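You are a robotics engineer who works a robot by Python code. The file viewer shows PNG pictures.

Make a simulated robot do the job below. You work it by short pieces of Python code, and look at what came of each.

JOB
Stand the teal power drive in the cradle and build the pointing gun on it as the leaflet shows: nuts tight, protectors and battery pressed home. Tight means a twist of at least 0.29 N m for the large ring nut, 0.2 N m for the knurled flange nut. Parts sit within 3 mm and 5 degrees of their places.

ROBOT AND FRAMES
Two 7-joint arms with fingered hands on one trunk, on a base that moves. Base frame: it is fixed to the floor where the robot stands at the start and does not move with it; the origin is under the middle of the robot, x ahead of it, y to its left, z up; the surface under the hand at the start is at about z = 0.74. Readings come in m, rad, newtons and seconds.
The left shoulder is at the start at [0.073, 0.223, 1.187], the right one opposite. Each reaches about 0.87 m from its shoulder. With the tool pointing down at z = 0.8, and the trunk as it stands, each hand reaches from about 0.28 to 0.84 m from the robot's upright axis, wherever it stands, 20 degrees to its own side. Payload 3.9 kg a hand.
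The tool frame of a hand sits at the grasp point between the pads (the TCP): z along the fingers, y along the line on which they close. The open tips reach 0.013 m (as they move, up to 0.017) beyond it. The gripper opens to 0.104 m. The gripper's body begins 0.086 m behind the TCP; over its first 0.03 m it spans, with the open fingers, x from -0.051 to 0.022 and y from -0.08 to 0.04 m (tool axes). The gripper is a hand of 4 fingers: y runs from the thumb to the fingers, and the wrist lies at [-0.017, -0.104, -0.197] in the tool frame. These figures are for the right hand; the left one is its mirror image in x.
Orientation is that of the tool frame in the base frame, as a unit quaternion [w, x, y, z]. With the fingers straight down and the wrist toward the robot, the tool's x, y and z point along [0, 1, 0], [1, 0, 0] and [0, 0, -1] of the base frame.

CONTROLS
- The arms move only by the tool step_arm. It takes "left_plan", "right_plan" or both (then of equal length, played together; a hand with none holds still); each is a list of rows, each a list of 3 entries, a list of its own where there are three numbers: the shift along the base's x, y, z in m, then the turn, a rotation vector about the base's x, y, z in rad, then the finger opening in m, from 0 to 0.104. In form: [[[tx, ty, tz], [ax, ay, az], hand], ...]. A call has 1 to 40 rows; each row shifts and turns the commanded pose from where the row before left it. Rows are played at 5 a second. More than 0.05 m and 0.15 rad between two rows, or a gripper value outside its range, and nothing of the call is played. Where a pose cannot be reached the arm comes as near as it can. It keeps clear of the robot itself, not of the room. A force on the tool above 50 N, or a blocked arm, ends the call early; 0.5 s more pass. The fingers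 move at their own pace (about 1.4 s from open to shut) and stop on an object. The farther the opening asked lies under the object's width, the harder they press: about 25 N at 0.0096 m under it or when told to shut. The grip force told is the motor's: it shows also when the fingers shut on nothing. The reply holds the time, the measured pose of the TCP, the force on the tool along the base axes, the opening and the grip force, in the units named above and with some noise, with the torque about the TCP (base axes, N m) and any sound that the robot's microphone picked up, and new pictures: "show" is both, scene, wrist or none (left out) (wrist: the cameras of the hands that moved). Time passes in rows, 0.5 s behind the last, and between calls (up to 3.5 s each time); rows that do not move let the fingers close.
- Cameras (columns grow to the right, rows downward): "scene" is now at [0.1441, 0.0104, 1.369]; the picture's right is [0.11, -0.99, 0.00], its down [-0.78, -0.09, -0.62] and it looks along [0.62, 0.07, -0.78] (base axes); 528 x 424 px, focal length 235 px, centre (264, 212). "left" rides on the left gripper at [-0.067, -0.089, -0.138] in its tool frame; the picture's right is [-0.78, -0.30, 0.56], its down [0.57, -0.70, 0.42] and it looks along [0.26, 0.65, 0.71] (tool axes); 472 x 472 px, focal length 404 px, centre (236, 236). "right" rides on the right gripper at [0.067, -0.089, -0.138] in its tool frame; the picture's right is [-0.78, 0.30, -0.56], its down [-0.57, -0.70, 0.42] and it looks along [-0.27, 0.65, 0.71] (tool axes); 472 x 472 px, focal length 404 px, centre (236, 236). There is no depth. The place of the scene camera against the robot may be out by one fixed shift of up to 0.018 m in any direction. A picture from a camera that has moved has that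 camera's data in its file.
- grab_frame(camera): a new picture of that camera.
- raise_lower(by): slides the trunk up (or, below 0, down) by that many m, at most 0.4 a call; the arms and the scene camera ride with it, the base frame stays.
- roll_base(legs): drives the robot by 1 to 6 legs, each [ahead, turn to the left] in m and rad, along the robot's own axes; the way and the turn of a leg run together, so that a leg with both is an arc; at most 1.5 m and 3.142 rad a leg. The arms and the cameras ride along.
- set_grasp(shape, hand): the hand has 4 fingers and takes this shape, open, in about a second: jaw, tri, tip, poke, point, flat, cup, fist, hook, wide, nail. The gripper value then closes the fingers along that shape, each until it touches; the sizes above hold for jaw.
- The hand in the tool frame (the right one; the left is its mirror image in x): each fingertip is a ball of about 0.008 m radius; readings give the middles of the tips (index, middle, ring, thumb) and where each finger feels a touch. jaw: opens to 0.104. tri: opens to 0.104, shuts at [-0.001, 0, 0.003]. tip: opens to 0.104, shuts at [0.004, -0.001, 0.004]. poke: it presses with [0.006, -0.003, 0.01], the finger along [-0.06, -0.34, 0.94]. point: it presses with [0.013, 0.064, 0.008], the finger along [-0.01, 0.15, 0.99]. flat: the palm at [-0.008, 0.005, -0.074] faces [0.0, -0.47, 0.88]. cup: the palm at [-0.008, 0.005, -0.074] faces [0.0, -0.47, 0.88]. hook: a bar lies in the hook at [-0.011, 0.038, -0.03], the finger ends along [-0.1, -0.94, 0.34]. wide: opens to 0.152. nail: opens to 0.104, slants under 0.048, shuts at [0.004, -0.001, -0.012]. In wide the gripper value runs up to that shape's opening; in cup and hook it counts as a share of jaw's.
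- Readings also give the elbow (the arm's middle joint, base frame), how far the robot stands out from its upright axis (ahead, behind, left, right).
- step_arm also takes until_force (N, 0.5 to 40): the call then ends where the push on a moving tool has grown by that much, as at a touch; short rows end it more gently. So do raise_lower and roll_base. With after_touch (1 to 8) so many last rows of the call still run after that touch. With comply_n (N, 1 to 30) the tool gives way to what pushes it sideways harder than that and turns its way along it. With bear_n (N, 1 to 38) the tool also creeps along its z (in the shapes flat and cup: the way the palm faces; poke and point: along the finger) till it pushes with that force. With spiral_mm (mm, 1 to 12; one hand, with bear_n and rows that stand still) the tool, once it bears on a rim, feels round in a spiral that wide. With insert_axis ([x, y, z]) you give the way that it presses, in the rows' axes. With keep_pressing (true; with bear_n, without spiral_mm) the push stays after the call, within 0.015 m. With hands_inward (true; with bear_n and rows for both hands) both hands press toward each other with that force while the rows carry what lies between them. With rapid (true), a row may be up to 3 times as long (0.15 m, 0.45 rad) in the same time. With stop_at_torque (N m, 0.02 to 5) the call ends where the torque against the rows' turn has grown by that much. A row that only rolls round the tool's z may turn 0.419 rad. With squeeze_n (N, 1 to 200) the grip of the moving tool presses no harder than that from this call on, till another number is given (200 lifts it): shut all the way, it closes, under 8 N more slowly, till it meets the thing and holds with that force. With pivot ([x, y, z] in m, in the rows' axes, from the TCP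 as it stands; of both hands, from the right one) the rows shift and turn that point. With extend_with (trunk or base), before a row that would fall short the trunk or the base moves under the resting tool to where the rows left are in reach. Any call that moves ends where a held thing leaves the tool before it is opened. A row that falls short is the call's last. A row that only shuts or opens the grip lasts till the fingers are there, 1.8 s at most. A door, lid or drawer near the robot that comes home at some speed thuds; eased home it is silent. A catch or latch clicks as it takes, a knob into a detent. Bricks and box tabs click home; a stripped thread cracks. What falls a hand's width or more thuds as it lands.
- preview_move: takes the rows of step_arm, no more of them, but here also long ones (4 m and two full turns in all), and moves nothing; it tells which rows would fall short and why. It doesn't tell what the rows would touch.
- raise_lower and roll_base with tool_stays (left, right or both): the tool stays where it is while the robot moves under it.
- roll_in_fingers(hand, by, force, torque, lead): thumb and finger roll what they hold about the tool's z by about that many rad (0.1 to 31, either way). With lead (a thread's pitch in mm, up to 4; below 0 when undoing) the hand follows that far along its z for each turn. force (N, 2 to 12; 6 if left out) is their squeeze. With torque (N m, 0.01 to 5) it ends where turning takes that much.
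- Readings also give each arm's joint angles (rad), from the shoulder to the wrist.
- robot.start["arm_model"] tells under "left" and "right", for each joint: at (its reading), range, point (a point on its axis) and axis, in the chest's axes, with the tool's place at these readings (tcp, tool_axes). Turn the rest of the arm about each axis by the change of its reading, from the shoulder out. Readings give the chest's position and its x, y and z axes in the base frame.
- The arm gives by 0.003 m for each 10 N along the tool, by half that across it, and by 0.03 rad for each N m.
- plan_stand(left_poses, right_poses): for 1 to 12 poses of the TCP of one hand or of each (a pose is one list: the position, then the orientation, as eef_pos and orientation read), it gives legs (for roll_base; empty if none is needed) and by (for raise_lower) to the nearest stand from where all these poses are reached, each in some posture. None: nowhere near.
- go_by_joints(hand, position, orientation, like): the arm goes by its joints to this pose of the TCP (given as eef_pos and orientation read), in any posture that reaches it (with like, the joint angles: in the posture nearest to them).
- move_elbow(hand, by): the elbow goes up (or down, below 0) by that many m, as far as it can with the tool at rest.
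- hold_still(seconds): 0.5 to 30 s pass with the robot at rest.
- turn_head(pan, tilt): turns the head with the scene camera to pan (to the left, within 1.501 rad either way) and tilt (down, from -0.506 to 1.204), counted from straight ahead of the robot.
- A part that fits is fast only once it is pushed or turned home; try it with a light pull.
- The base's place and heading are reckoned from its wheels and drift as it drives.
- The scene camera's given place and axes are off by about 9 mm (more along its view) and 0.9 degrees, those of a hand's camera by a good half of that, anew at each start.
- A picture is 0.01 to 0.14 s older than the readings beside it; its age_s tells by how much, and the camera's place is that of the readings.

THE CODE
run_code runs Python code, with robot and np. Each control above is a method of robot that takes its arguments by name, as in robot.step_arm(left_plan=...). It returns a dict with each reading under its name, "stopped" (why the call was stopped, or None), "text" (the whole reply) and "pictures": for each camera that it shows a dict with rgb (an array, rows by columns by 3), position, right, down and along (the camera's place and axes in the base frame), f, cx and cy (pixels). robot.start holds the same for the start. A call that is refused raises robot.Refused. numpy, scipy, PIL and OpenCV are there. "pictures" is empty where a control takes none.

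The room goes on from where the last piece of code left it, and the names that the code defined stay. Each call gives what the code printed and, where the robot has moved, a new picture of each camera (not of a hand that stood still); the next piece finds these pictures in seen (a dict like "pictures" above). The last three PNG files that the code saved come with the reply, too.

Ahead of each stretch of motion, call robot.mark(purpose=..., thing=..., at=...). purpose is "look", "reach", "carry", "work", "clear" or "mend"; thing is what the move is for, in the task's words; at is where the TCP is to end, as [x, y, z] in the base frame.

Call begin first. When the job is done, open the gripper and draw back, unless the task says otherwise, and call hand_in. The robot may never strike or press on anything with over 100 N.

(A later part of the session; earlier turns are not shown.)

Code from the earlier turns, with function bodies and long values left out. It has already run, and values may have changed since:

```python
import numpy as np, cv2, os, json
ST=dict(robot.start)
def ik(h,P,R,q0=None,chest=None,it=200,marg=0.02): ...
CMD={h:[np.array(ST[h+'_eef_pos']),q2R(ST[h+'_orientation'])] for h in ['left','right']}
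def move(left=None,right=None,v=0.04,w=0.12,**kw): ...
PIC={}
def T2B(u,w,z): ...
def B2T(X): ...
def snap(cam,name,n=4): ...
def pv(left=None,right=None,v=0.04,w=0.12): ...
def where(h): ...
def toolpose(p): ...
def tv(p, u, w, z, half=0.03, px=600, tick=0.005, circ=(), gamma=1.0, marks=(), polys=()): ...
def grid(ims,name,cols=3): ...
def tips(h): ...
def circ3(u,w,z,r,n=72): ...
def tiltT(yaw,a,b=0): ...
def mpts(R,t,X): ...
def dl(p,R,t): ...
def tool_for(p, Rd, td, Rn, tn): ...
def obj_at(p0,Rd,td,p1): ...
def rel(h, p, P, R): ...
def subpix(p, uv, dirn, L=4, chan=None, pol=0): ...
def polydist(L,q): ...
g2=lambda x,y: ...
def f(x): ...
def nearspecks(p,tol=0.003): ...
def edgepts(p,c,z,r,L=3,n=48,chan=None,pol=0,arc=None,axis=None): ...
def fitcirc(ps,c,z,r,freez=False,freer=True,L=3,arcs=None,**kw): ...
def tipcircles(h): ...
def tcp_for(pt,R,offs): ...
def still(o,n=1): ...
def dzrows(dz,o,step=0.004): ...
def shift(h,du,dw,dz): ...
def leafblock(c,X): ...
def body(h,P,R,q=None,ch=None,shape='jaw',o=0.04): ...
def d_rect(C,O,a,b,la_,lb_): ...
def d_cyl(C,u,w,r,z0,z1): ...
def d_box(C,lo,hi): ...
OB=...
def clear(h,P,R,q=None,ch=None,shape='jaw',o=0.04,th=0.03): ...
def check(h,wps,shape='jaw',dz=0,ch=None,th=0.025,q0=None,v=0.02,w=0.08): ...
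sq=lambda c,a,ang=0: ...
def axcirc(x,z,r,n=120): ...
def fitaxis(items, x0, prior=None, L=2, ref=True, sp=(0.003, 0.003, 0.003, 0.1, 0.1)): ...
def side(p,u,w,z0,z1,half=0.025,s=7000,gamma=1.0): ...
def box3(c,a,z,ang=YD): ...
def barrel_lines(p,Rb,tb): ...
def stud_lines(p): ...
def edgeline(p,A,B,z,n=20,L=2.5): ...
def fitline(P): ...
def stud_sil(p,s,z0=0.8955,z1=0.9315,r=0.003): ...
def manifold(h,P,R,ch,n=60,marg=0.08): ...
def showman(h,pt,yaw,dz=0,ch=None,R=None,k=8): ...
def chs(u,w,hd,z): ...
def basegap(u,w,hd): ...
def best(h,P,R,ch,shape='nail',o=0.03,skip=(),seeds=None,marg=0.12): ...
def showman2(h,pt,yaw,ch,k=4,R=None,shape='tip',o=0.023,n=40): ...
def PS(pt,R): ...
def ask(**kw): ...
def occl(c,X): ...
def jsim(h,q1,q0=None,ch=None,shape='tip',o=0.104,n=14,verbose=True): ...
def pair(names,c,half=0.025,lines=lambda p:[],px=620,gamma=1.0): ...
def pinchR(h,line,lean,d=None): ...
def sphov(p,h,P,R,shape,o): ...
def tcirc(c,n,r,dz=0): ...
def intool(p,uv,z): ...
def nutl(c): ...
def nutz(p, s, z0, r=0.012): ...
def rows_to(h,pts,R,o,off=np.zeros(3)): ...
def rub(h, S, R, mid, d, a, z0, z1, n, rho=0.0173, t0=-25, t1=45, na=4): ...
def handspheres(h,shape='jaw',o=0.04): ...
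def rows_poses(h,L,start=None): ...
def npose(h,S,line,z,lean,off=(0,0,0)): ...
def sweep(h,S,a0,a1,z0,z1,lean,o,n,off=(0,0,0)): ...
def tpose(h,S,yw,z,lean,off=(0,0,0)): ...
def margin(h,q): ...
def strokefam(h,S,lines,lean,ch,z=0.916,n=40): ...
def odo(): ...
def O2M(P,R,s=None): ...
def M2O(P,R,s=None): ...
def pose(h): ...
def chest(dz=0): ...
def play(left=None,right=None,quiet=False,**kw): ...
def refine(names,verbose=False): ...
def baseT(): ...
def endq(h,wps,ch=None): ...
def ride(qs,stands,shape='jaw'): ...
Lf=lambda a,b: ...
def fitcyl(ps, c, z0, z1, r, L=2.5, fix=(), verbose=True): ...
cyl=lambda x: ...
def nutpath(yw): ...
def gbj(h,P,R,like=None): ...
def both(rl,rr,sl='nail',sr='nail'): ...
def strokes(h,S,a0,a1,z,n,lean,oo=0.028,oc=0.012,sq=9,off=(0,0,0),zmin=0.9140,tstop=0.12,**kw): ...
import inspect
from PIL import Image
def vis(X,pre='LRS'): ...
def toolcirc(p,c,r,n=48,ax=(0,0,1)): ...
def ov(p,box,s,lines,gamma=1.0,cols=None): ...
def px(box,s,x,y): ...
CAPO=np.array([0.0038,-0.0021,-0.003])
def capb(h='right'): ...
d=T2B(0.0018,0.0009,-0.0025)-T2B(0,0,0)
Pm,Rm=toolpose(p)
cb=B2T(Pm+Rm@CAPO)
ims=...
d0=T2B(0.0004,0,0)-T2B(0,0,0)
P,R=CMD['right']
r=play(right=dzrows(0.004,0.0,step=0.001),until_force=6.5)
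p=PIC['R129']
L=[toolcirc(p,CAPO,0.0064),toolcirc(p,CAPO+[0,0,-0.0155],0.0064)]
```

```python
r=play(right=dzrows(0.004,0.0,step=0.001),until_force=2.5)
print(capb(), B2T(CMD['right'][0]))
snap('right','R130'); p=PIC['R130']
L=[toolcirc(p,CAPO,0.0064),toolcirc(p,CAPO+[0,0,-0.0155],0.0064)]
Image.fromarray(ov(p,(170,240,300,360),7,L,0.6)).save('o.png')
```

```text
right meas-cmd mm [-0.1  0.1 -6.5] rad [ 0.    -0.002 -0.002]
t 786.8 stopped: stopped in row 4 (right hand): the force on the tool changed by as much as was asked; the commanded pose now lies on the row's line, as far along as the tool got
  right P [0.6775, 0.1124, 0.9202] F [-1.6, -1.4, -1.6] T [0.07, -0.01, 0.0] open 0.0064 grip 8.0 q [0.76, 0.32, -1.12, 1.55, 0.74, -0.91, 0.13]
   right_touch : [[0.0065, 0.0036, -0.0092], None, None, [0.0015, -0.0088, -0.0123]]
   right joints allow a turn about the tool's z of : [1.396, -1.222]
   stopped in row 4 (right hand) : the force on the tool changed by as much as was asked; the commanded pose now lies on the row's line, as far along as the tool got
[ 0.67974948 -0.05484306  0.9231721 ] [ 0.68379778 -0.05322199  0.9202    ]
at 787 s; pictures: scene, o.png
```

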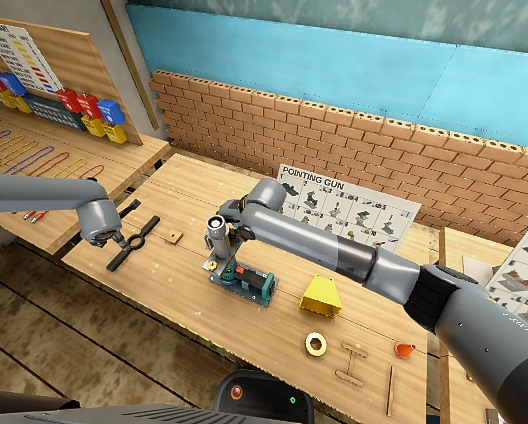

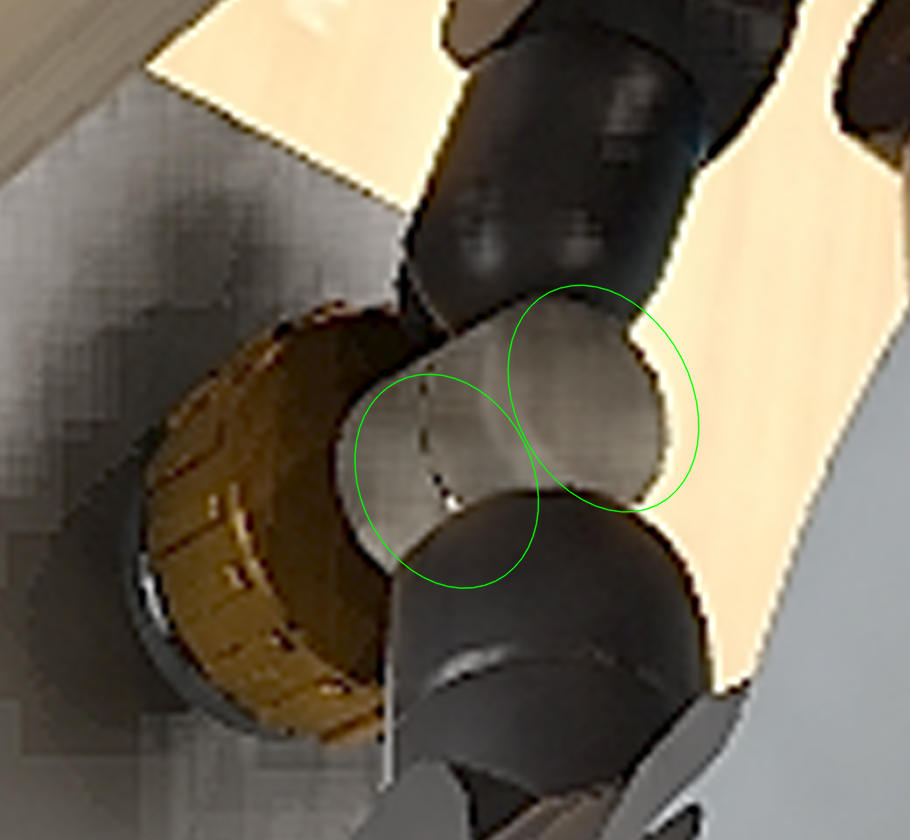

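```python
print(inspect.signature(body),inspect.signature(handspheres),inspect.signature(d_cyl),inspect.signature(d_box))
b=body('right',*CMD['right'],None,None,'nail',0.02) if True else None
print(type(b), [np.shape(x) for x in b] if isinstance(b,tuple) else np.shape(b))
q0=np.array(ST['right_joint angles'])
SNc=np.array([0.5662,-0.0555])
for lean in (-15,-20,-25,-30,-35):
  for line in (70,85,100,112,125,140):
    P,R=npose('right',SNc,line,0.9315,lean)
    q,e=ik('right',P,R,q0,chest())[:2]
    c=clear('right',P,R,q,chest(),'nail',0.024,0.03)
    print(lean,line,'ik %.4f'%e,np.round(q,2).tolist(),{k:v[0] for k,v in c.items()})
```

```text
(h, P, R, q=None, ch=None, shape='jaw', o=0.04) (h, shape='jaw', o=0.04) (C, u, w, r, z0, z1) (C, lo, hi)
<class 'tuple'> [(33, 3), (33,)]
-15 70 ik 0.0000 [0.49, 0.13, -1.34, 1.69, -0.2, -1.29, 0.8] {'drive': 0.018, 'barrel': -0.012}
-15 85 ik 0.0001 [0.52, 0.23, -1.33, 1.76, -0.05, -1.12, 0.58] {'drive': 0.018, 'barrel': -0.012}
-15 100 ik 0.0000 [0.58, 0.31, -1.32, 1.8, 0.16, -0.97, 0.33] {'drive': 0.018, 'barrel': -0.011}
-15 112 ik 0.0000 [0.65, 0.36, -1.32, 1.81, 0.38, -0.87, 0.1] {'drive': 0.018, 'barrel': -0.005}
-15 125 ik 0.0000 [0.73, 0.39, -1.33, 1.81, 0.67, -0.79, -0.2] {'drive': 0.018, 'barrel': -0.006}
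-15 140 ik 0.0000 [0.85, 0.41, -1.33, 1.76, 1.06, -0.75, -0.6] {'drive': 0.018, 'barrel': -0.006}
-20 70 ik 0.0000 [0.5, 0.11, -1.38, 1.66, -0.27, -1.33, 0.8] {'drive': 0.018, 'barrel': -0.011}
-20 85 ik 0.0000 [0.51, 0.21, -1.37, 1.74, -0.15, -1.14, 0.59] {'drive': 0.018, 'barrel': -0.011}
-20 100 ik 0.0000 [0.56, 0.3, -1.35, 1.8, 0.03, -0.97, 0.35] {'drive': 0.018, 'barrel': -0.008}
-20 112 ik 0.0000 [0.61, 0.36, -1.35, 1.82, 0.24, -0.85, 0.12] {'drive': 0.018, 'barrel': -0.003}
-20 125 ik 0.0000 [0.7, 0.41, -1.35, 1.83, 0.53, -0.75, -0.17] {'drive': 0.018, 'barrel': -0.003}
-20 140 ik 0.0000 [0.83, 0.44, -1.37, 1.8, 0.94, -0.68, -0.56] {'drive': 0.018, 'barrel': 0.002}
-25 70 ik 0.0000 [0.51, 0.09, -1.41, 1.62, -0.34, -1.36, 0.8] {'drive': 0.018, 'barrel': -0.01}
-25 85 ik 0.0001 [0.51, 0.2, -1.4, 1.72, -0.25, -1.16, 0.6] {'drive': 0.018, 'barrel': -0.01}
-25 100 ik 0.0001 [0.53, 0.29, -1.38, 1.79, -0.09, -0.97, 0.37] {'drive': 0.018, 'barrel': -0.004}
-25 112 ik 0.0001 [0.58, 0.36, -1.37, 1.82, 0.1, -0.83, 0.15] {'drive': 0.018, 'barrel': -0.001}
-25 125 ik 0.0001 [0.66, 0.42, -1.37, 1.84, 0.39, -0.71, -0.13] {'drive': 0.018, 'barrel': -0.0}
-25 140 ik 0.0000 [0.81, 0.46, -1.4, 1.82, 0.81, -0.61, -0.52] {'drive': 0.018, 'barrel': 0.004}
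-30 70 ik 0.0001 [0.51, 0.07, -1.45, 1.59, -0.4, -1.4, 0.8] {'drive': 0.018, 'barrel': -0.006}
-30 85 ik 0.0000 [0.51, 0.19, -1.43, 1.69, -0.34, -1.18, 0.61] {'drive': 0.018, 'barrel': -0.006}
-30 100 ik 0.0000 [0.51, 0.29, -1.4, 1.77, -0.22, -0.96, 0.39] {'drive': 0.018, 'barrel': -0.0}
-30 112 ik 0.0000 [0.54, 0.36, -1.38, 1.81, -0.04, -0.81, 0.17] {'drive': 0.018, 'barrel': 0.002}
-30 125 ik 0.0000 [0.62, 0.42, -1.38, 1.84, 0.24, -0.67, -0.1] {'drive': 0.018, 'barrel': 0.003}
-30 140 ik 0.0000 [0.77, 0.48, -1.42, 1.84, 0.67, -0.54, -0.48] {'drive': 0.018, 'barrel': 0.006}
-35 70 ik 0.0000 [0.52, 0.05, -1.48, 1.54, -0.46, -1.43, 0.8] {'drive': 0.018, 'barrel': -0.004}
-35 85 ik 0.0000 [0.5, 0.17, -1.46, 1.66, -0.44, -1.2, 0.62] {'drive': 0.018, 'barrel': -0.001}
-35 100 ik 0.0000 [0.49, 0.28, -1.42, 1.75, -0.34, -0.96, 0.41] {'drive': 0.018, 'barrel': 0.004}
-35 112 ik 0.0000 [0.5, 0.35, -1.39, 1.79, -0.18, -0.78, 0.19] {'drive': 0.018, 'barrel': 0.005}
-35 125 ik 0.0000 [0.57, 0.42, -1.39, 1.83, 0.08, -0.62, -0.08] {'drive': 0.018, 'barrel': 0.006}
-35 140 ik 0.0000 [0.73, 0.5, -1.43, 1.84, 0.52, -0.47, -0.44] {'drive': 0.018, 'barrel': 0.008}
at 787 s; pictures: none, as the robot has not moved
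```

```python
C1=np.array([0.456,-0.627])
for lean in (-35,-42,-50):
  for line in (112,125,140):
    P,R=npose('right',SNc,line,0.9315,lean)
    q,e=ik('right',P,R,q0,chest())[:2]
    c=clear('right',P,R,q,chest(),'nail',0.024,0.03)
    print('place',lean,line,'ik %.4f'%e,np.round(q,2).tolist(),c)
qq=np.array([-0.492,1.524,-0.34,2.138,0.874,-0.276,0.229])
for lean in (-35,-42,-50):
  for line in range(-60,200,20):
    P,R=npose('right',C1,line,0.7505,lean)
    q,e=ik('right',P,R,q0,chest())[:2]
    c=clear('right',P,R,q,chest(),'nail',0.028,0.04)
    C,rr=body('right',P,R,q,chest(),'nail',0.028)
    zz=np.sort(C[:,2]-rr)[:4]
    print(lean,line,'ik %.4f'%e,np.round(q,2).tolist(),{k:v[0] for k,v in c.items() if k!='cap1'},np.round(zz,4))
```

```text
place -35 112 ik 0.0000 [0.5, 0.35, -1.39, 1.79, -0.18, -0.78, 0.19] {'drive': (0.018, [0.556, -0.036, 0.931]), 'barrel': (0.005, [0.586, -0.05, 0.973])}
place -35 125 ik 0.0000 [0.57, 0.42, -1.39, 1.83, 0.08, -0.62, -0.08] {'drive': (0.018, [0.552, -0.038, 0.931]), 'barrel': (0.006, [0.584, -0.046, 0.973])}
place -35 140 ik 0.0000 [0.73, 0.5, -1.43, 1.84, 0.52, -0.47, -0.44] {'drive': (0.018, [0.548, -0.042, 0.931]), 'barrel': (0.008, [0.581, -0.042, 0.973])}
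place -42 112 ik 0.0000 [0.45, 0.34, -1.4, 1.76, -0.39, -0.74, 0.23] {'drive': (0.018, [0.557, -0.036, 0.93]), 'barrel': (0.009, [0.581, -0.052, 0.975])}
place -42 125 ik 0.0000 [0.49, 0.42, -1.38, 1.8, -0.14, -0.56, -0.04] {'drive': (0.018, [0.552, -0.038, 0.93]), 'barrel': (0.011, [0.58, -0.049, 0.975])}
place -42 140 ik 0.0000 [0.65, 0.5, -1.43, 1.83, 0.3, -0.39, -0.39] {'drive': (0.018, [0.548, -0.042, 0.93]), 'barrel': (0.011, [0.582, -0.067, 0.931])}
place -50 112 ik 0.0000 [0.38, 0.33, -1.4, 1.7, -0.64, -0.69, 0.3] {'drive': (0.018, [0.557, -0.035, 0.93]), 'barrel': (0.015, [0.575, -0.055, 0.977])}
place -50 125 ik 0.0000 [0.38, 0.4, -1.34, 1.75, -0.4, -0.46, 0.0] {'drive': (0.018, [0.552, -0.038, 0.93]), 'barrel': (0.016, [0.578, -0.071, 0.932])}
place -50 140 ik 0.0000 [0.54, 0.5, -1.4, 1.79, 0.04, -0.28, -0.34] {'drive': (0.018, [0.548, -0.042, 0.93]), 'barrel': (0.011, [0.582, -0.067, 0.932])}
-35 -60 ik 0.0000 [-0.5, 0.5, -0.71, 1.7, -0.26, -1.92, 2.07] {'table2': 0.001} [0.7419 0.742  0.751  0.7534]
-35 -40 ik 0.0000 [-0.5, 0.63, -0.89, 1.73, -0.42, -1.81, 2.0] {'table2': 0.011} [0.7419 0.742  0.751  0.7534]
-35 -20 ik 0.0000 [-0.51, 0.75, -1.03, 1.73, -0.61, -1.68, 1.94] {'table2': 0.014} [0.7419 0.742  0.751  0.7534]
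-35 0 ik 0.0001 [-0.53, 0.85, -1.12, 1.71, -0.84, -1.52, 1.89] {'table2': 0.019} [0.7419 0.742  0.751  0.7534]
-35 20 ik 0.0000 [-0.57, 0.95, -1.13, 1.66, -1.1, -1.33, 1.87] {'table2': 0.022} [0.7419 0.742  0.751  0.7534]
-35 40 ik 0.0000 [-0.63, 1.03, -1.05, 1.61, -1.42, -1.1, 1.9] {'table2': 0.025} [0.7419 0.742  0.751  0.7534]
-35 60 ik 0.0000 [-0.71, 1.08, -0.86, 1.55, -1.85, -0.86, 2.04] {'table2': 0.008} [0.7419 0.742  0.751  0.7534]
-35 80 ik 0.0000 [-1.06, 0.25, -0.0, 1.52, -0.77, 0.7, -0.09] {'table2': -0.011} [0.7419 0.742  0.751  0.7534]
-35 100 ik 0.0000 [-0.98, 0.64, -0.24, 1.49, -0.54, 0.74, -0.26] {'table2': -0.018, 'tray': 0.023} [0.7419 0.742  0.751  0.7534]
-35 120 ik 0.0000 [-0.77, 1.08, -0.66, 1.5, -0.18, 0.76, -0.53] {'table2': -0.018, 'tray': -0.006} [0.7419 0.742  0.751  0.7534]
-35 140 ik 0.0000 [-0.16, 1.37, -1.46, 1.55, 0.17, 0.8, -0.84] {'table2': -0.018, 'tray': -0.02} [0.7419 0.742  0.751  0.7534]
-35 160 ik 0.0000 [0.64, 1.26, -2.43, 1.56, 0.44, 0.86, -1.11] {'table2': -0.018, 'tray': -0.026} [0.7419 0.742  0.751  0.7534]
-35 180 ik 0.0207 [-0.62, 0.81, -0.14, 1.69, 1.52, -1.55, -2.98] {'table2': -0.016, 'tray': -0.026} [0.7419 0.742  0.751  0.7534]
-42 -60 ik 0.0000 [-0.48, 0.37, -0.62, 1.6, -0.37, -1.97, 1.9] {'table2': 0.002} [0.7417 0.7421 0.7495 0.7525]
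-42 -40 ik 0.0002 [-0.43, 0.59, -0.92, 1.66, -0.37, -1.91, 1.94] {'table2': 0.016} [0.7417 0.7421 0.7495 0.7525]
-42 -20 ik 0.0000 [-0.44, 0.7, -1.08, 1.67, -0.57, -1.8, 1.88] {'table2': 0.02} [0.7417 0.7421 0.7495 0.7525]
-42 0 ik 0.0000 [-0.46, 0.8, -1.18, 1.65, -0.81, -1.65, 1.83] {'table2': 0.025} [0.7417 0.7421 0.7495 0.7525]
-42 20 ik 0.0000 [-0.5, 0.9, -1.21, 1.61, -1.08, -1.47, 1.8] {'table2': 0.027} [0.7417 0.7421 0.7495 0.7525]
-42 40 ik 0.0000 [-0.56, 0.99, -1.15, 1.55, -1.39, -1.25, 1.83] {'table2': 0.027} [0.7417 0.7421 0.7495 0.7525]
-42 60 ik 0.0001 [-0.64, 1.05, -0.99, 1.5, -1.79, -1.03, 1.94] {'table2': 0.01} [0.7417 0.7421 0.7495 0.7525]
-42 80 ik 0.0000 [-1.05, 0.2, -0.01, 1.47, -0.65, 0.77, -0.31] {'table2': -0.01} [0.7417 0.7421 0.7495 0.7525]
-42 100 ik 0.0000 [-0.98, 0.51, -0.15, 1.41, -0.61, 0.88, -0.36] {'table2': -0.018, 'tray': 0.03} [0.7417 0.7421 0.7495 0.7525]
-42 120 ik 0.0000 [-0.81, 0.95, -0.55, 1.4, -0.27, 0.89, -0.59] {'table2': -0.018, 'tray': -0.009} [0.7417 0.7421 0.7495 0.7525]
-42 140 ik 0.0000 [-0.34, 1.28, -1.23, 1.43, 0.05, 0.93, -0.85] {'table2': -0.026, 'tray': -0.024} [0.7417 0.7421 0.7495 0.7525]
-42 160 ik 0.0000 [0.42, 1.29, -2.18, 1.44, 0.3, 0.98, -1.1] {'table2': -0.026, 'tray': -0.02} [0.7417 0.7421 0.7495 0.7525]
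-42 180 ik 0.0000 [0.73, 1.15, -2.53, 1.41, 0.22, 0.99, -1.14] {'table2': -0.026, 'tray': -0.02} [0.7417 0.7421 0.7495 0.7525]
-50 -60 ik 0.0000 [-0.47, 0.18, -0.46, 1.45, -0.58, -1.98, 1.69] {'table2': 0.004} [0.7416 0.7422 0.747  0.7477]
-50 -40 ik 0.0000 [-0.43, 0.47, -0.84, 1.54, -0.47, -1.97, 1.79] {'table2': 0.022, 'ringnut': 0.036} [0.7416 0.7422 0.747  0.7477]
-50 -20 ik 0.0002 [-0.37, 0.65, -1.13, 1.58, -0.53, -1.91, 1.82] {'table2': 0.026} [0.7416 0.7422 0.747  0.7477]
-50 0 ik 0.0000 [-0.39, 0.74, -1.24, 1.56, -0.77, -1.78, 1.77] {'table2': 0.033} [0.7416 0.7422 0.747  0.7477]
-50 20 ik 0.0000 [-0.43, 0.83, -1.28, 1.53, -1.05, -1.61, 1.74] {'table2': 0.033} [0.7416 0.7422 0.747  0.7477]
-50 40 ik 0.0000 [-0.49, 0.92, -1.24, 1.47, -1.37, -1.41, 1.76] {'table2': 0.028} [0.7416 0.7422 0.747  0.7477]
-50 60 ik 0.0000 [-0.56, 1.0, -1.11, 1.41, -1.75, -1.2, 1.85] {'table2': 0.013} [0.7416 0.7422 0.747  0.7477]
-50 80 ik 0.0001 [-0.63, 1.05, -0.91, 1.37, -2.22, -1.03, 2.04] {'table2': -0.008} [0.7416 0.7422 0.747  0.7477]
-50 100 ik 0.0000 [-0.95, 0.38, -0.06, 1.31, -0.65, 1.03, -0.48] {'table2': -0.017, 'tray': 0.039} [0.7416 0.7422 0.747  0.7477]
-50 120 ik 0.0000 [-0.81, 0.82, -0.46, 1.28, -0.35, 1.05, -0.67] {'table2': -0.022, 'tray': -0.001} [0.7416 0.7422 0.747  0.7477]
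-50 140 ik 0.0000 [-0.45, 1.16, -1.05, 1.28, -0.07, 1.09, -0.89] {'table2': -0.026, 'tray': -0.035} [0.7416 0.7422 0.747  0.7477]
-50 160 ik 0.0001 [0.2, 1.25, -1.92, 1.3, 0.17, 1.14, -1.11] {'table2': -0.026, 'tray': -0.031} [0.7416 0.7422 0.747  0.7477]
-50 180 ik 0.0000 [0.67, 1.09, -2.54, 1.29, 0.29, 1.16, -1.27] {'table2': -0.026, 'tray': -0.028} [0.7416 0.7422 0.747  0.7477]
at 787 s; pictures: none, as the robot has not moved
```

```python
LEAN=-38
P,R=CMD['right']
Pp,Rp=npose('right',C1,20,0.7505,LEAN)
def NP(u,w,z,line,lean): return npose('right',np.array([u,w]),line,z,lean)
wr=[(P+np.array([0,0,0.03]),R,0.026),(*NP(0.675,-0.16,0.985,70,-3),0.028),(*NP(0.57,-0.42,0.93,45,-22),0.028),(*NP(0.462,-0.615,0.83,22,-37),0.028),(Pp+np.array([0,0,0.035]),Rp,0.028)]
check('right',wr,'nail')
check('right',wr+[(Pp,Rp,0.028)],'nail')
print(pv(right=wr))
```

```text
right ik 0.0002 q [-0.57, 1.02, -1.17, 1.79, -1.08, -1.44, 1.8] clear {'barrel': (0.017, [0.678, -0.059, 1.043]), 'cap1': (0.023, [0.436, -0.635, 0.785])}
right ik 0.0002 q [-0.52, 0.94, -1.19, 1.64, -1.08, -1.4, 1.85] clear {'barrel': (0.017, [0.678, -0.059, 1.043]), 'cap1': (0.005, [0.436, -0.635, 0.759]), 'table2': (0.024, [0.46, -0.645, 0.802])}
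preview 20 rows: every row is in reach
{'stopped': None, 'text': 'every row is in reach\nright fingertips at the last pose, as now bent (base frame): [[0.6, -0.493, 0.785], [0.579, -0.489, 0.831], [0.58, -0.501, 0.847], [0.58, -0.508, 0.788]]', 'every row is in reach': '', 'right fingertips at the last pose, as now bent (base frame)': [[0.6, -0.493, 0.785], [0.579, -0.489, 0.831], [0.58, -0.501, 0.847], [0.58, -0.508, 0.788]], 'pictures': {}}
at 787 s; pictures: scene
```

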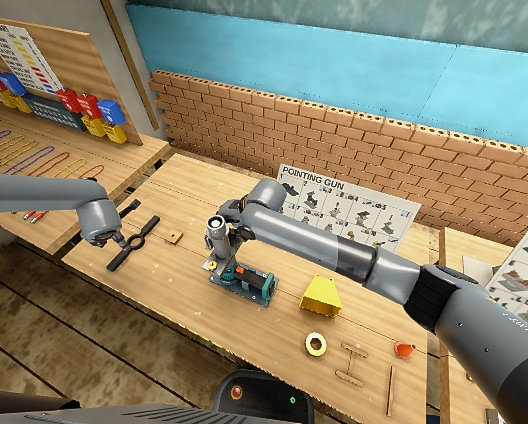

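```python
robot.mark(purpose='clear',thing='white protector',at=(P+np.array([0,0,0.03])).tolist())
r=play(right=still(0.016,1)+still(0.026,1)+dzrows(0.03,0.026,step=0.01),quiet=True)
snap('right','R131')
robot.mark(purpose='reach',thing='white protector',at=(Pp+np.array([0,0,0.035])).tolist())
r=move(right=wr[1:3],v=0.04,quiet=True)
snap('right','R132')
r=move(right=wr[3:],v=0.035)
snap('right','R133'); snap('scene','S133')
where('right');print(tips('right'))
ims=[PIC['R131']['rgb'],PIC['R132']['rgb']]
Image.fromarray(np.hstack(ims)).resize((1888,944),Image.LANCZOS).save('o.png')
ims=[tv(PIC['R133'],C1[0],C1[1],z,half=0.02,px=600,circ=[(C1[0],C1[1],0.0064)]) for z in (0.7565,0.741)]
grid(ims,'c2.png',cols=2)
```

```text
right meas-cmd mm [ 1.  -1.6 -0.2] rad [-0.004  0.012 -0.001]
t 794.5 stopped: None
  right P [0.6012, -0.51, 0.7785] F [-0.4, 0.7, 0.2] T [0.04, 0.04, 0.0] open 0.0263 grip 0.2 q [-0.56, 1.03, -1.18, 1.8, -1.06, -1.44, 1.8]
   right joints allow a turn about the tool's z of : [2.094, -5.236]
right T [ 0.4611 -0.6394  0.7785] yaw 11.3 z-axis [ 0.223 -0.571 -0.79 ]
[[ 0.47759783 -0.6220512   0.78527998]
 [ 0.44956714 -0.62220995  0.82115636]
 [ 0.44445496 -0.63370103  0.83776361]
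 [ 0.43691655 -0.63532635  0.78543378]]
at 794 s; pictures: scene, right, o.png, c2.png
```

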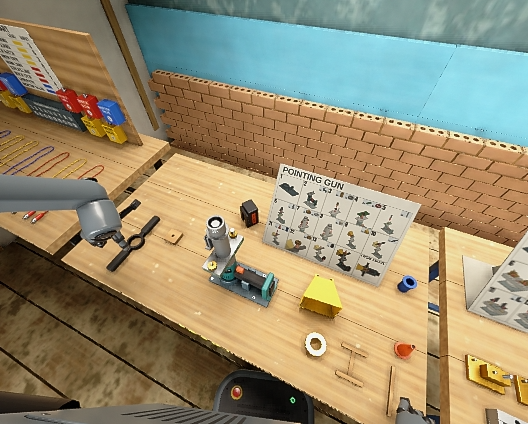

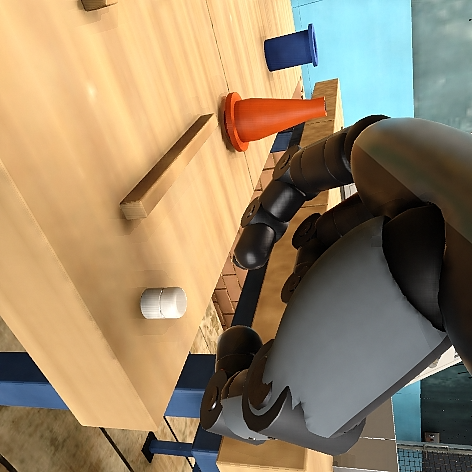

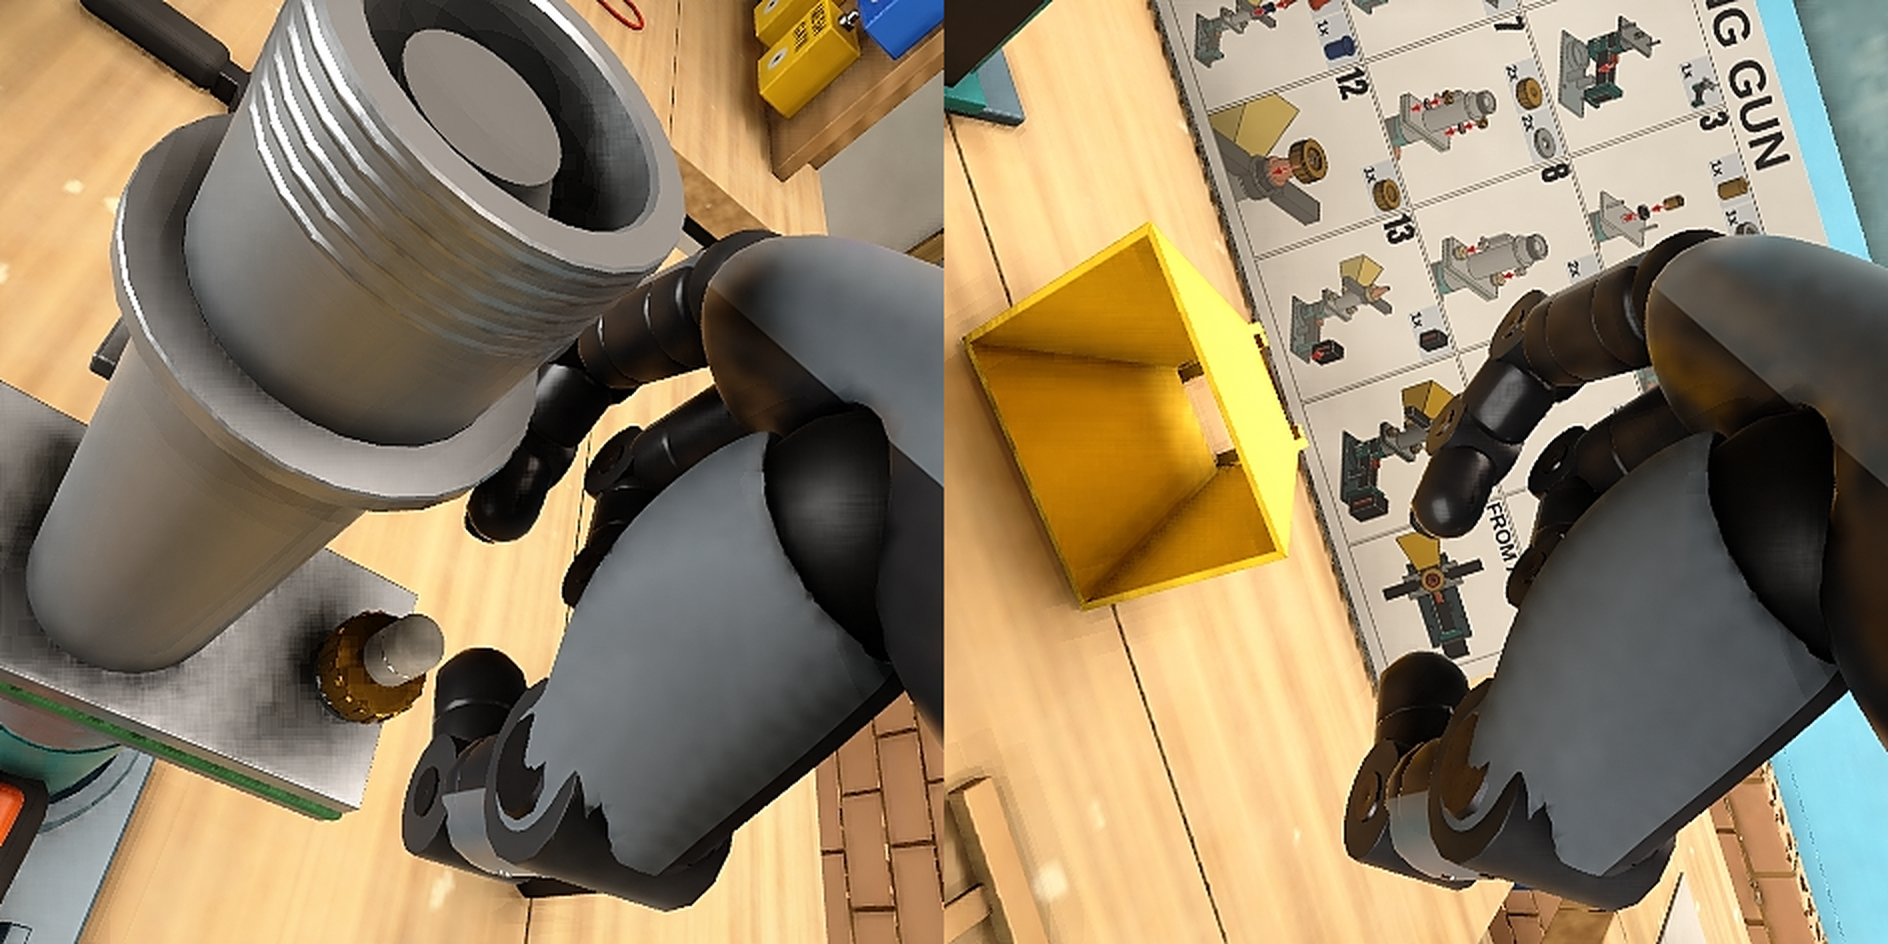

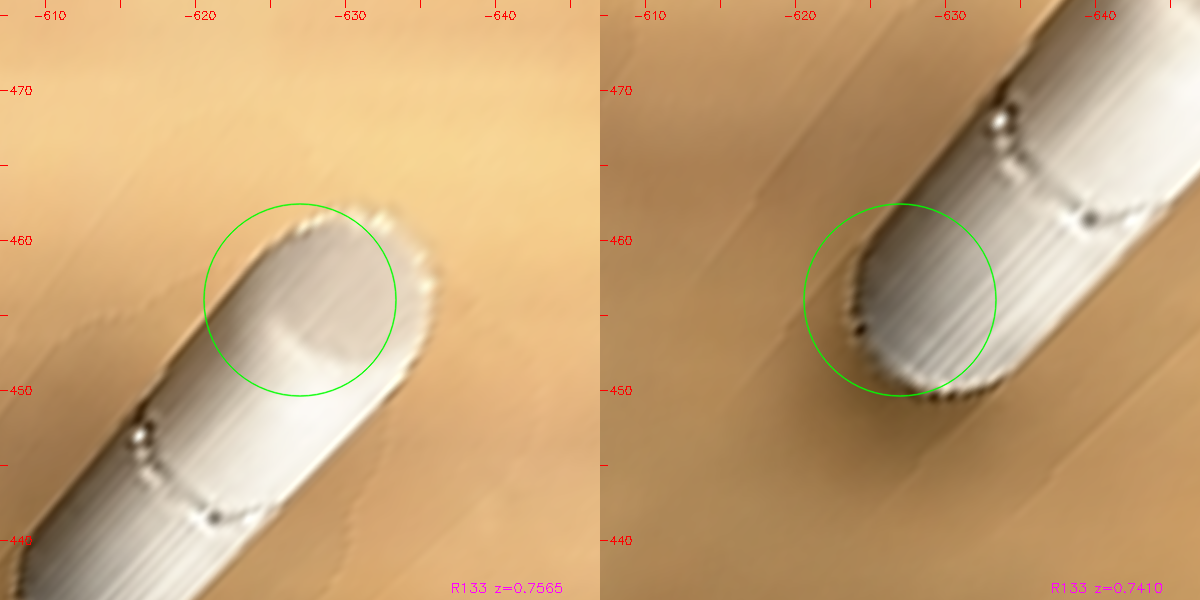

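```python
C1=np.array([0.4558,-0.6295])
Pp,Rp=npose('right',C1+[-0.0005,0.001],20,0.7507,LEAN)
r=move(right=[(Pp+np.array([0,0,0.012]),Rp,0.028),(Pp,Rp,0.028)],v=0.008)
snap('right','R134'); t=tips('right'); print(t, (t[0]+t[3])/2)
p=PIC['R134']
ims=[tv(p,C1[0],C1[1],z,half=0.025,px=600,circ=[(C1[0],C1[1],0.0064),(t[0][0],t[0][1],0.008),(t[3][0],t[3][1],0.008)]) for z in (0.7565,0.7508,0.741)]
grid(ims,'c2.png')
L=[circ3(C1[0],C1[1],0.741,0.0064),circ3(C1[0],C1[1],0.7565,0.0064)]
Image.fromarray(np.hstack([ov(p,(180,230,310,360),7,L,0.8),ov(PIC['R133'],(100,230,230,360),7,L,0.8)])).save('o.png')
```

```text
right meas-cmd mm [ 0.3 -0.5  1.1] rad [-0.004  0.012 -0.001]
t 795.9 stopped: None
  right P [0.6001, -0.5105, 0.745] F [0.6, 0.2, -0.5] T [0.0, -0.01, 0.01] open 0.0263 grip 0.0 q [-0.52, 0.95, -1.19, 1.66, -1.06, -1.4, 1.84]
   right joints allow a turn about the tool's z of : [2.094, -5.411]
[[ 0.47641027 -0.62227414  0.75177998]
 [ 0.44837958 -0.62243289  0.78765636]
 [ 0.4432674  -0.63392397  0.80426361]
 [ 0.43572899 -0.63554929  0.75193378]] [ 0.45606963 -0.62891171  0.75185688]
at 796 s; pictures: scene, right, c2.png, o.png
```

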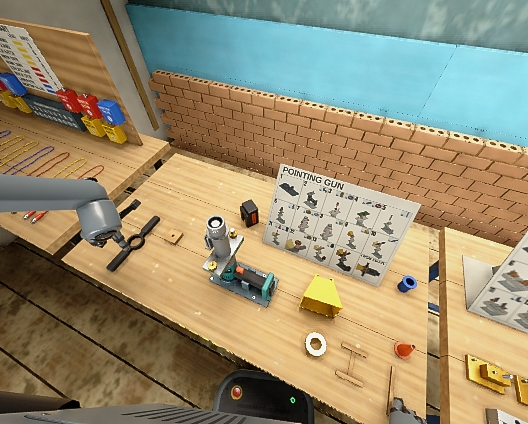

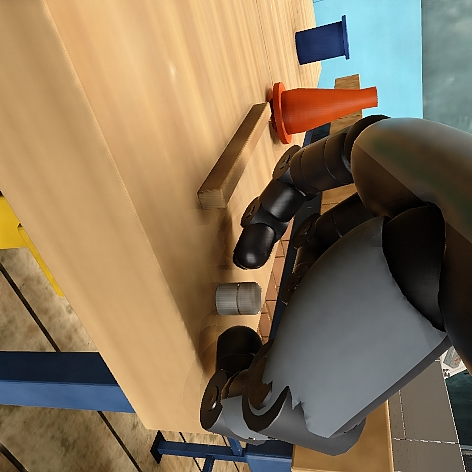

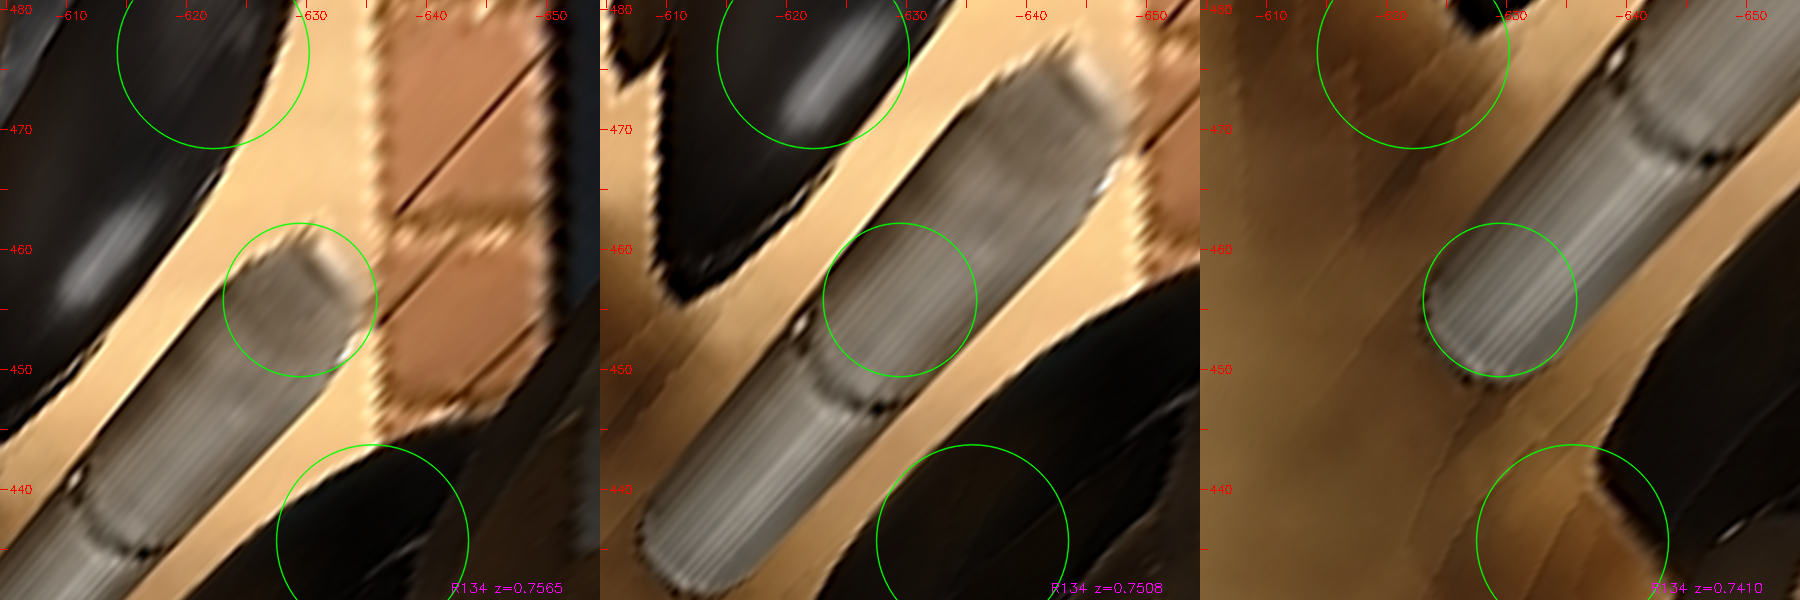

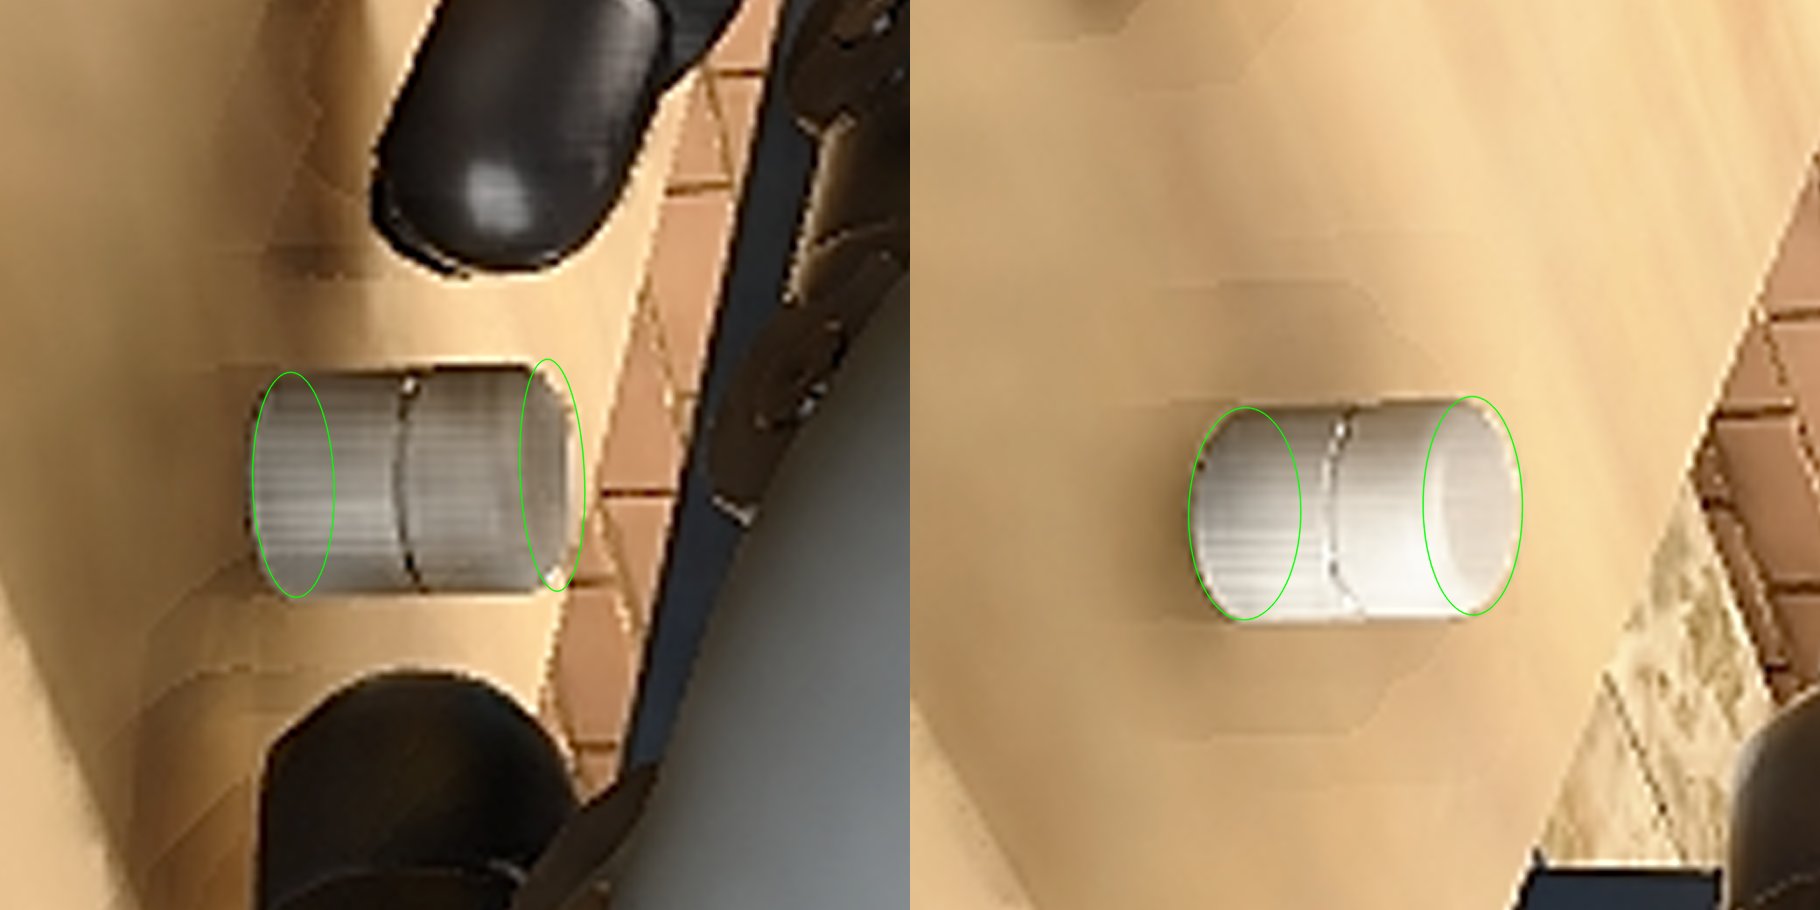

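```python
P,R=CMD['right']
r=play(right=rows_poses('right',[(P+np.array([0,0,-0.0008]),R,0.023)])+still(0.018,1)+still(0.0,4),squeeze_n=4)
t=tips('right'); print(t,(t[0]+t[3])/2)
snap('right','R135'); p=PIC['R135']
L=[circ3(C1[0],C1[1],0.741,0.0064),circ3(C1[0],C1[1],0.7565,0.0064)]
Image.fromarray(ov(p,(180,230,310,360),7,L,0.8)).save('o.png')
```

```text
right meas-cmd mm [ 0.9 -1.  -0.7] rad [-0.004  0.012 -0.001]
t 798.3 stopped: None
  right P [0.6007, -0.511, 0.7424] F [-0.1, 0.1, -0.4] T [-0.03, -0.02, -0.01] open 0.0076 grip 4.4 q [-0.52, 0.95, -1.19, 1.65, -1.06, -1.4, 1.84]
   left_mean force : [0.21, -0.3, 0.02]
   right_mean force : [-0.02, 0.02, 0.06]
   right_touch : [[0.0059, 0.0029, -0.0106], None, None, [0.0014, -0.008, -0.012]]
   right joints allow a turn about the tool's z of : [2.094, -5.411]
[[ 0.46578887 -0.62522781  0.74786294]
 [ 0.44649557 -0.62011749  0.79112612]
 [ 0.44250985 -0.63163116  0.8070547 ]
 [ 0.44298365 -0.63538247  0.75117882]] [ 0.45438626 -0.63030514  0.74952088]
at 798 s; pictures: scene, right, o.png
```

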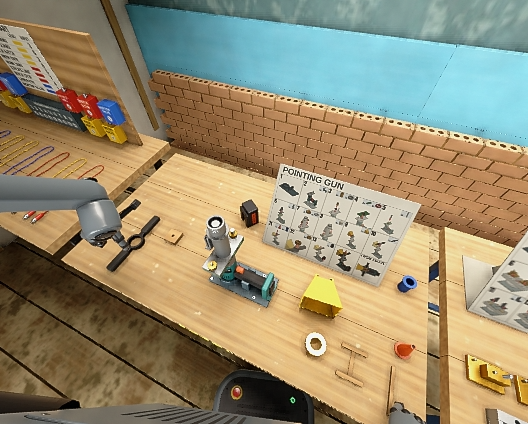

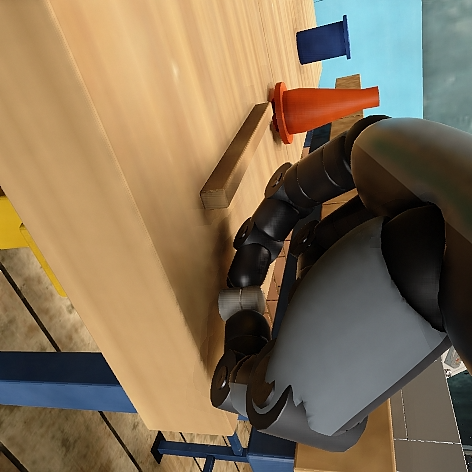

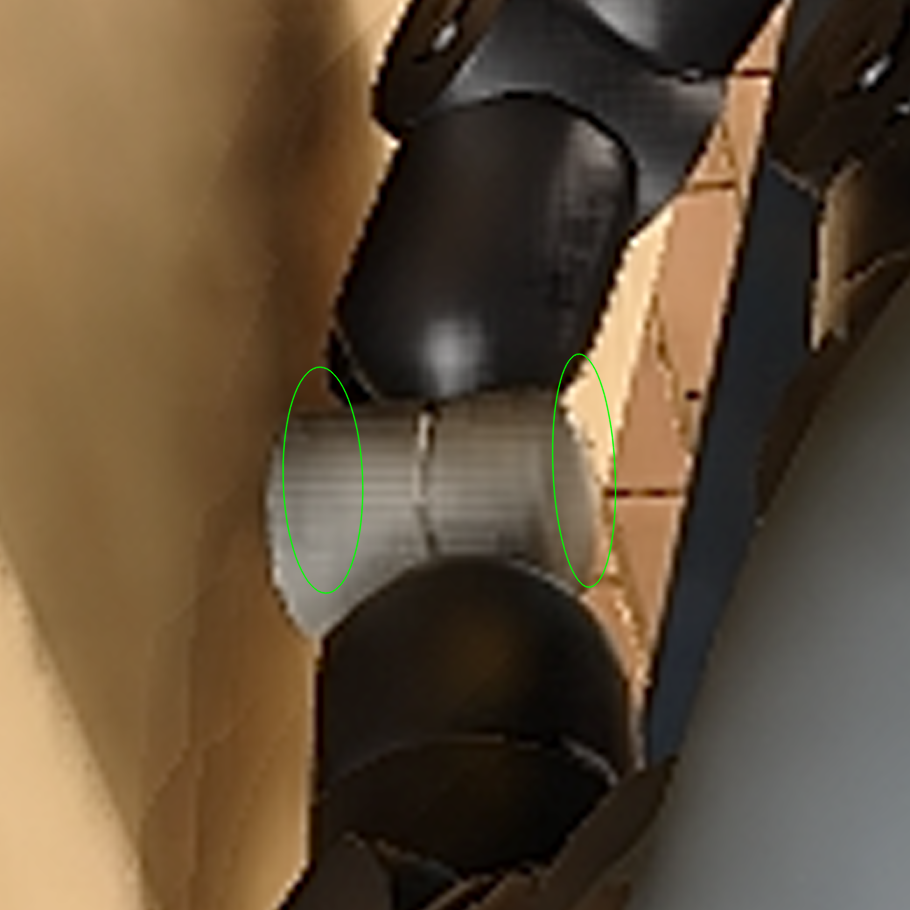

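```python
OB.pop('cap1',None)
P,R=CMD['right']
Pm,Rm=toolpose(p)
CAPO=Rm.T@(T2B(0.4540,-0.6300,0.7408)-Pm); CAX=Rm.T@np.array([0,0,1.]); print(CAPO,CAX)
for line in (112,120,128,136):
  for z in (0.9305,0.94,0.955,0.965):
    Pq,Rq=NP(0.5662,-0.0555,z,line,LEAN)
    q,e=ik('right',Pq,Rq,np.array([0.5,0.35,-1.39,1.79,-0.18,-0.78,0.19]),chest())[:2]
    print(line,z,clear('right',Pq,Rq,q,chest(),'nail',0.01,0.03))
wr=[(P+np.array([0,0,0.03]),R,0),(*NP(0.47,-0.59,0.86,25,LEAN),0),(*NP(0.51,-0.36,0.96,70,LEAN),0),(*NP(0.545,-0.13,0.975,115,LEAN),0),(*NP(0.561,-0.06,0.963,124,LEAN),0),(*NP(0.5655,-0.0555,0.952,124,LEAN),0)]
check('right',wr,'nail')
```

```text
[ 0.0093408  -0.00343285 -0.00507067] [-0.59903155  0.13342389 -0.78953104]
112 0.9305 {'drive': (0.016, [0.558, -0.042, 0.928]), 'barrel': (0.007, [0.584, -0.051, 0.973])}
112 0.94 {'drive': (0.025, [0.558, -0.042, 0.938]), 'barrel': (0.007, [0.584, -0.051, 0.982])}
112 0.955 {'barrel': (0.002, [0.584, -0.051, 0.997])}
112 0.965 {'barrel': (-0.0, [0.584, -0.051, 1.007])}
120 0.9305 {'drive': (0.016, [0.556, -0.044, 0.928]), 'barrel': (0.008, [0.583, -0.049, 0.973])}
120 0.94 {'drive': (0.025, [0.556, -0.044, 0.938]), 'barrel': (0.008, [0.583, -0.049, 0.982])}
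120 0.955 {'barrel': (0.003, [0.583, -0.049, 0.997])}
120 0.965 {'barrel': (0.001, [0.583, -0.049, 1.007])}
128 0.9305 {'drive': (0.016, [0.555, -0.045, 0.928]), 'barrel': (0.009, [0.582, -0.047, 0.973])}
128 0.94 {'drive': (0.025, [0.555, -0.045, 0.938]), 'barrel': (0.009, [0.582, -0.047, 0.982])}
128 0.955 {'barrel': (0.004, [0.582, -0.047, 0.997])}
128 0.965 {'barrel': (0.002, [0.582, -0.047, 1.007])}
136 0.9305 {'drive': (0.016, [0.553, -0.047, 0.928]), 'barrel': (0.009, [0.58, -0.044, 0.973])}
136 0.94 {'drive': (0.025, [0.553, -0.047, 0.938]), 'barrel': (0.009, [0.579, -0.058, 0.993])}
136 0.955 {'barrel': (0.005, [0.579, -0.058, 1.008])}
136 0.965 {'barrel': (0.004, [0.58, -0.044, 1.007])}
right ik 0.0002 q [0.61, 0.45, -1.42, 1.87, -0.02, -0.64, 0.03] clear {'table2': (0.023, [0.459, -0.646, 0.803]), 'barrel': (0.005, [0.578, -0.05, 1.003])}
at 798 s; pictures: none, as the robot has not moved
```

```python
wr=[(*NP(0.47,-0.59,0.86,25,LEAN),0),(*NP(0.50,-0.36,0.95,72,LEAN),0),(*NP(0.53,-0.12,0.962,120,LEAN),0),(*NP(0.553,-0.059,0.953,130,LEAN),0)]
last=(*NP(0.558,-0.0555,0.949,130,LEAN),0)
check('right',[(P+np.array([0,0,0.03]),R,0)]+wr+[last],'nail')
robot.mark(purpose='carry',thing='white protector',at=last[0].tolist())
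r=play(right=dzrows(0.024,0.0,step=0.008),quiet=True)
r=move(right=wr,v=0.035,quiet=True)
r=move(right=[last],v=0.003)
where('right');print(tips('right'))
snap('right','R136');snap('scene','S136'); p=PIC['R136']
SNn=np.array([0.5662,-0.0555])
L=[toolcirc(p,CAPO,0.0064,ax=CAX),toolcirc(p,CAPO+CAX*0.0155,0.0064,ax=CAX),circ3(*SNn,0.9305,0.003),circ3(*SNn,0.919,0.003),circ3(*SNn,0.919,0.012)]
Image.fromarray(ov(p,(130,230,300,360),8,L,0.7)).save('o.png')
```

```text
right ik 0.0002 q [0.69, 0.49, -1.48, 1.88, 0.06, -0.55, 0.0] clear {'table2': (0.023, [0.459, -0.646, 0.803]), 'barrel': (0.014, [0.571, -0.059, 1.002])}
right meas-cmd mm [-0.5 -0.1  0.9] rad [-0.005 -0.003 -0.003]
t 805.0 stopped: None
  right P [0.5617, 0.0897, 0.9431] F [-0.2, 0.3, 0.4] T [0.02, 0.01, 0.02] open 0.0076 grip 3.5 q [0.68, 0.48, -1.46, 1.88, 0.07, -0.57, -0.02]
   right_touch : [[0.0062, 0.0029, -0.0114], None, None, [0.0009, -0.0081, -0.0122]]
   right joints allow a turn about the tool's z of : [0.873, -1.92]
right T [ 0.5659 -0.0476  0.9431] yaw 121.3 z-axis [ 0.458  0.408 -0.789]
[[ 0.54997192 -0.04770448  0.9486157 ]
 [ 0.55188754 -0.06782936  0.99175929]
 [ 0.56271783 -0.06743813  1.00850956]
 [ 0.56730239 -0.06570123  0.95177188]]
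at 805 s; pictures: scene, right, o.png
```

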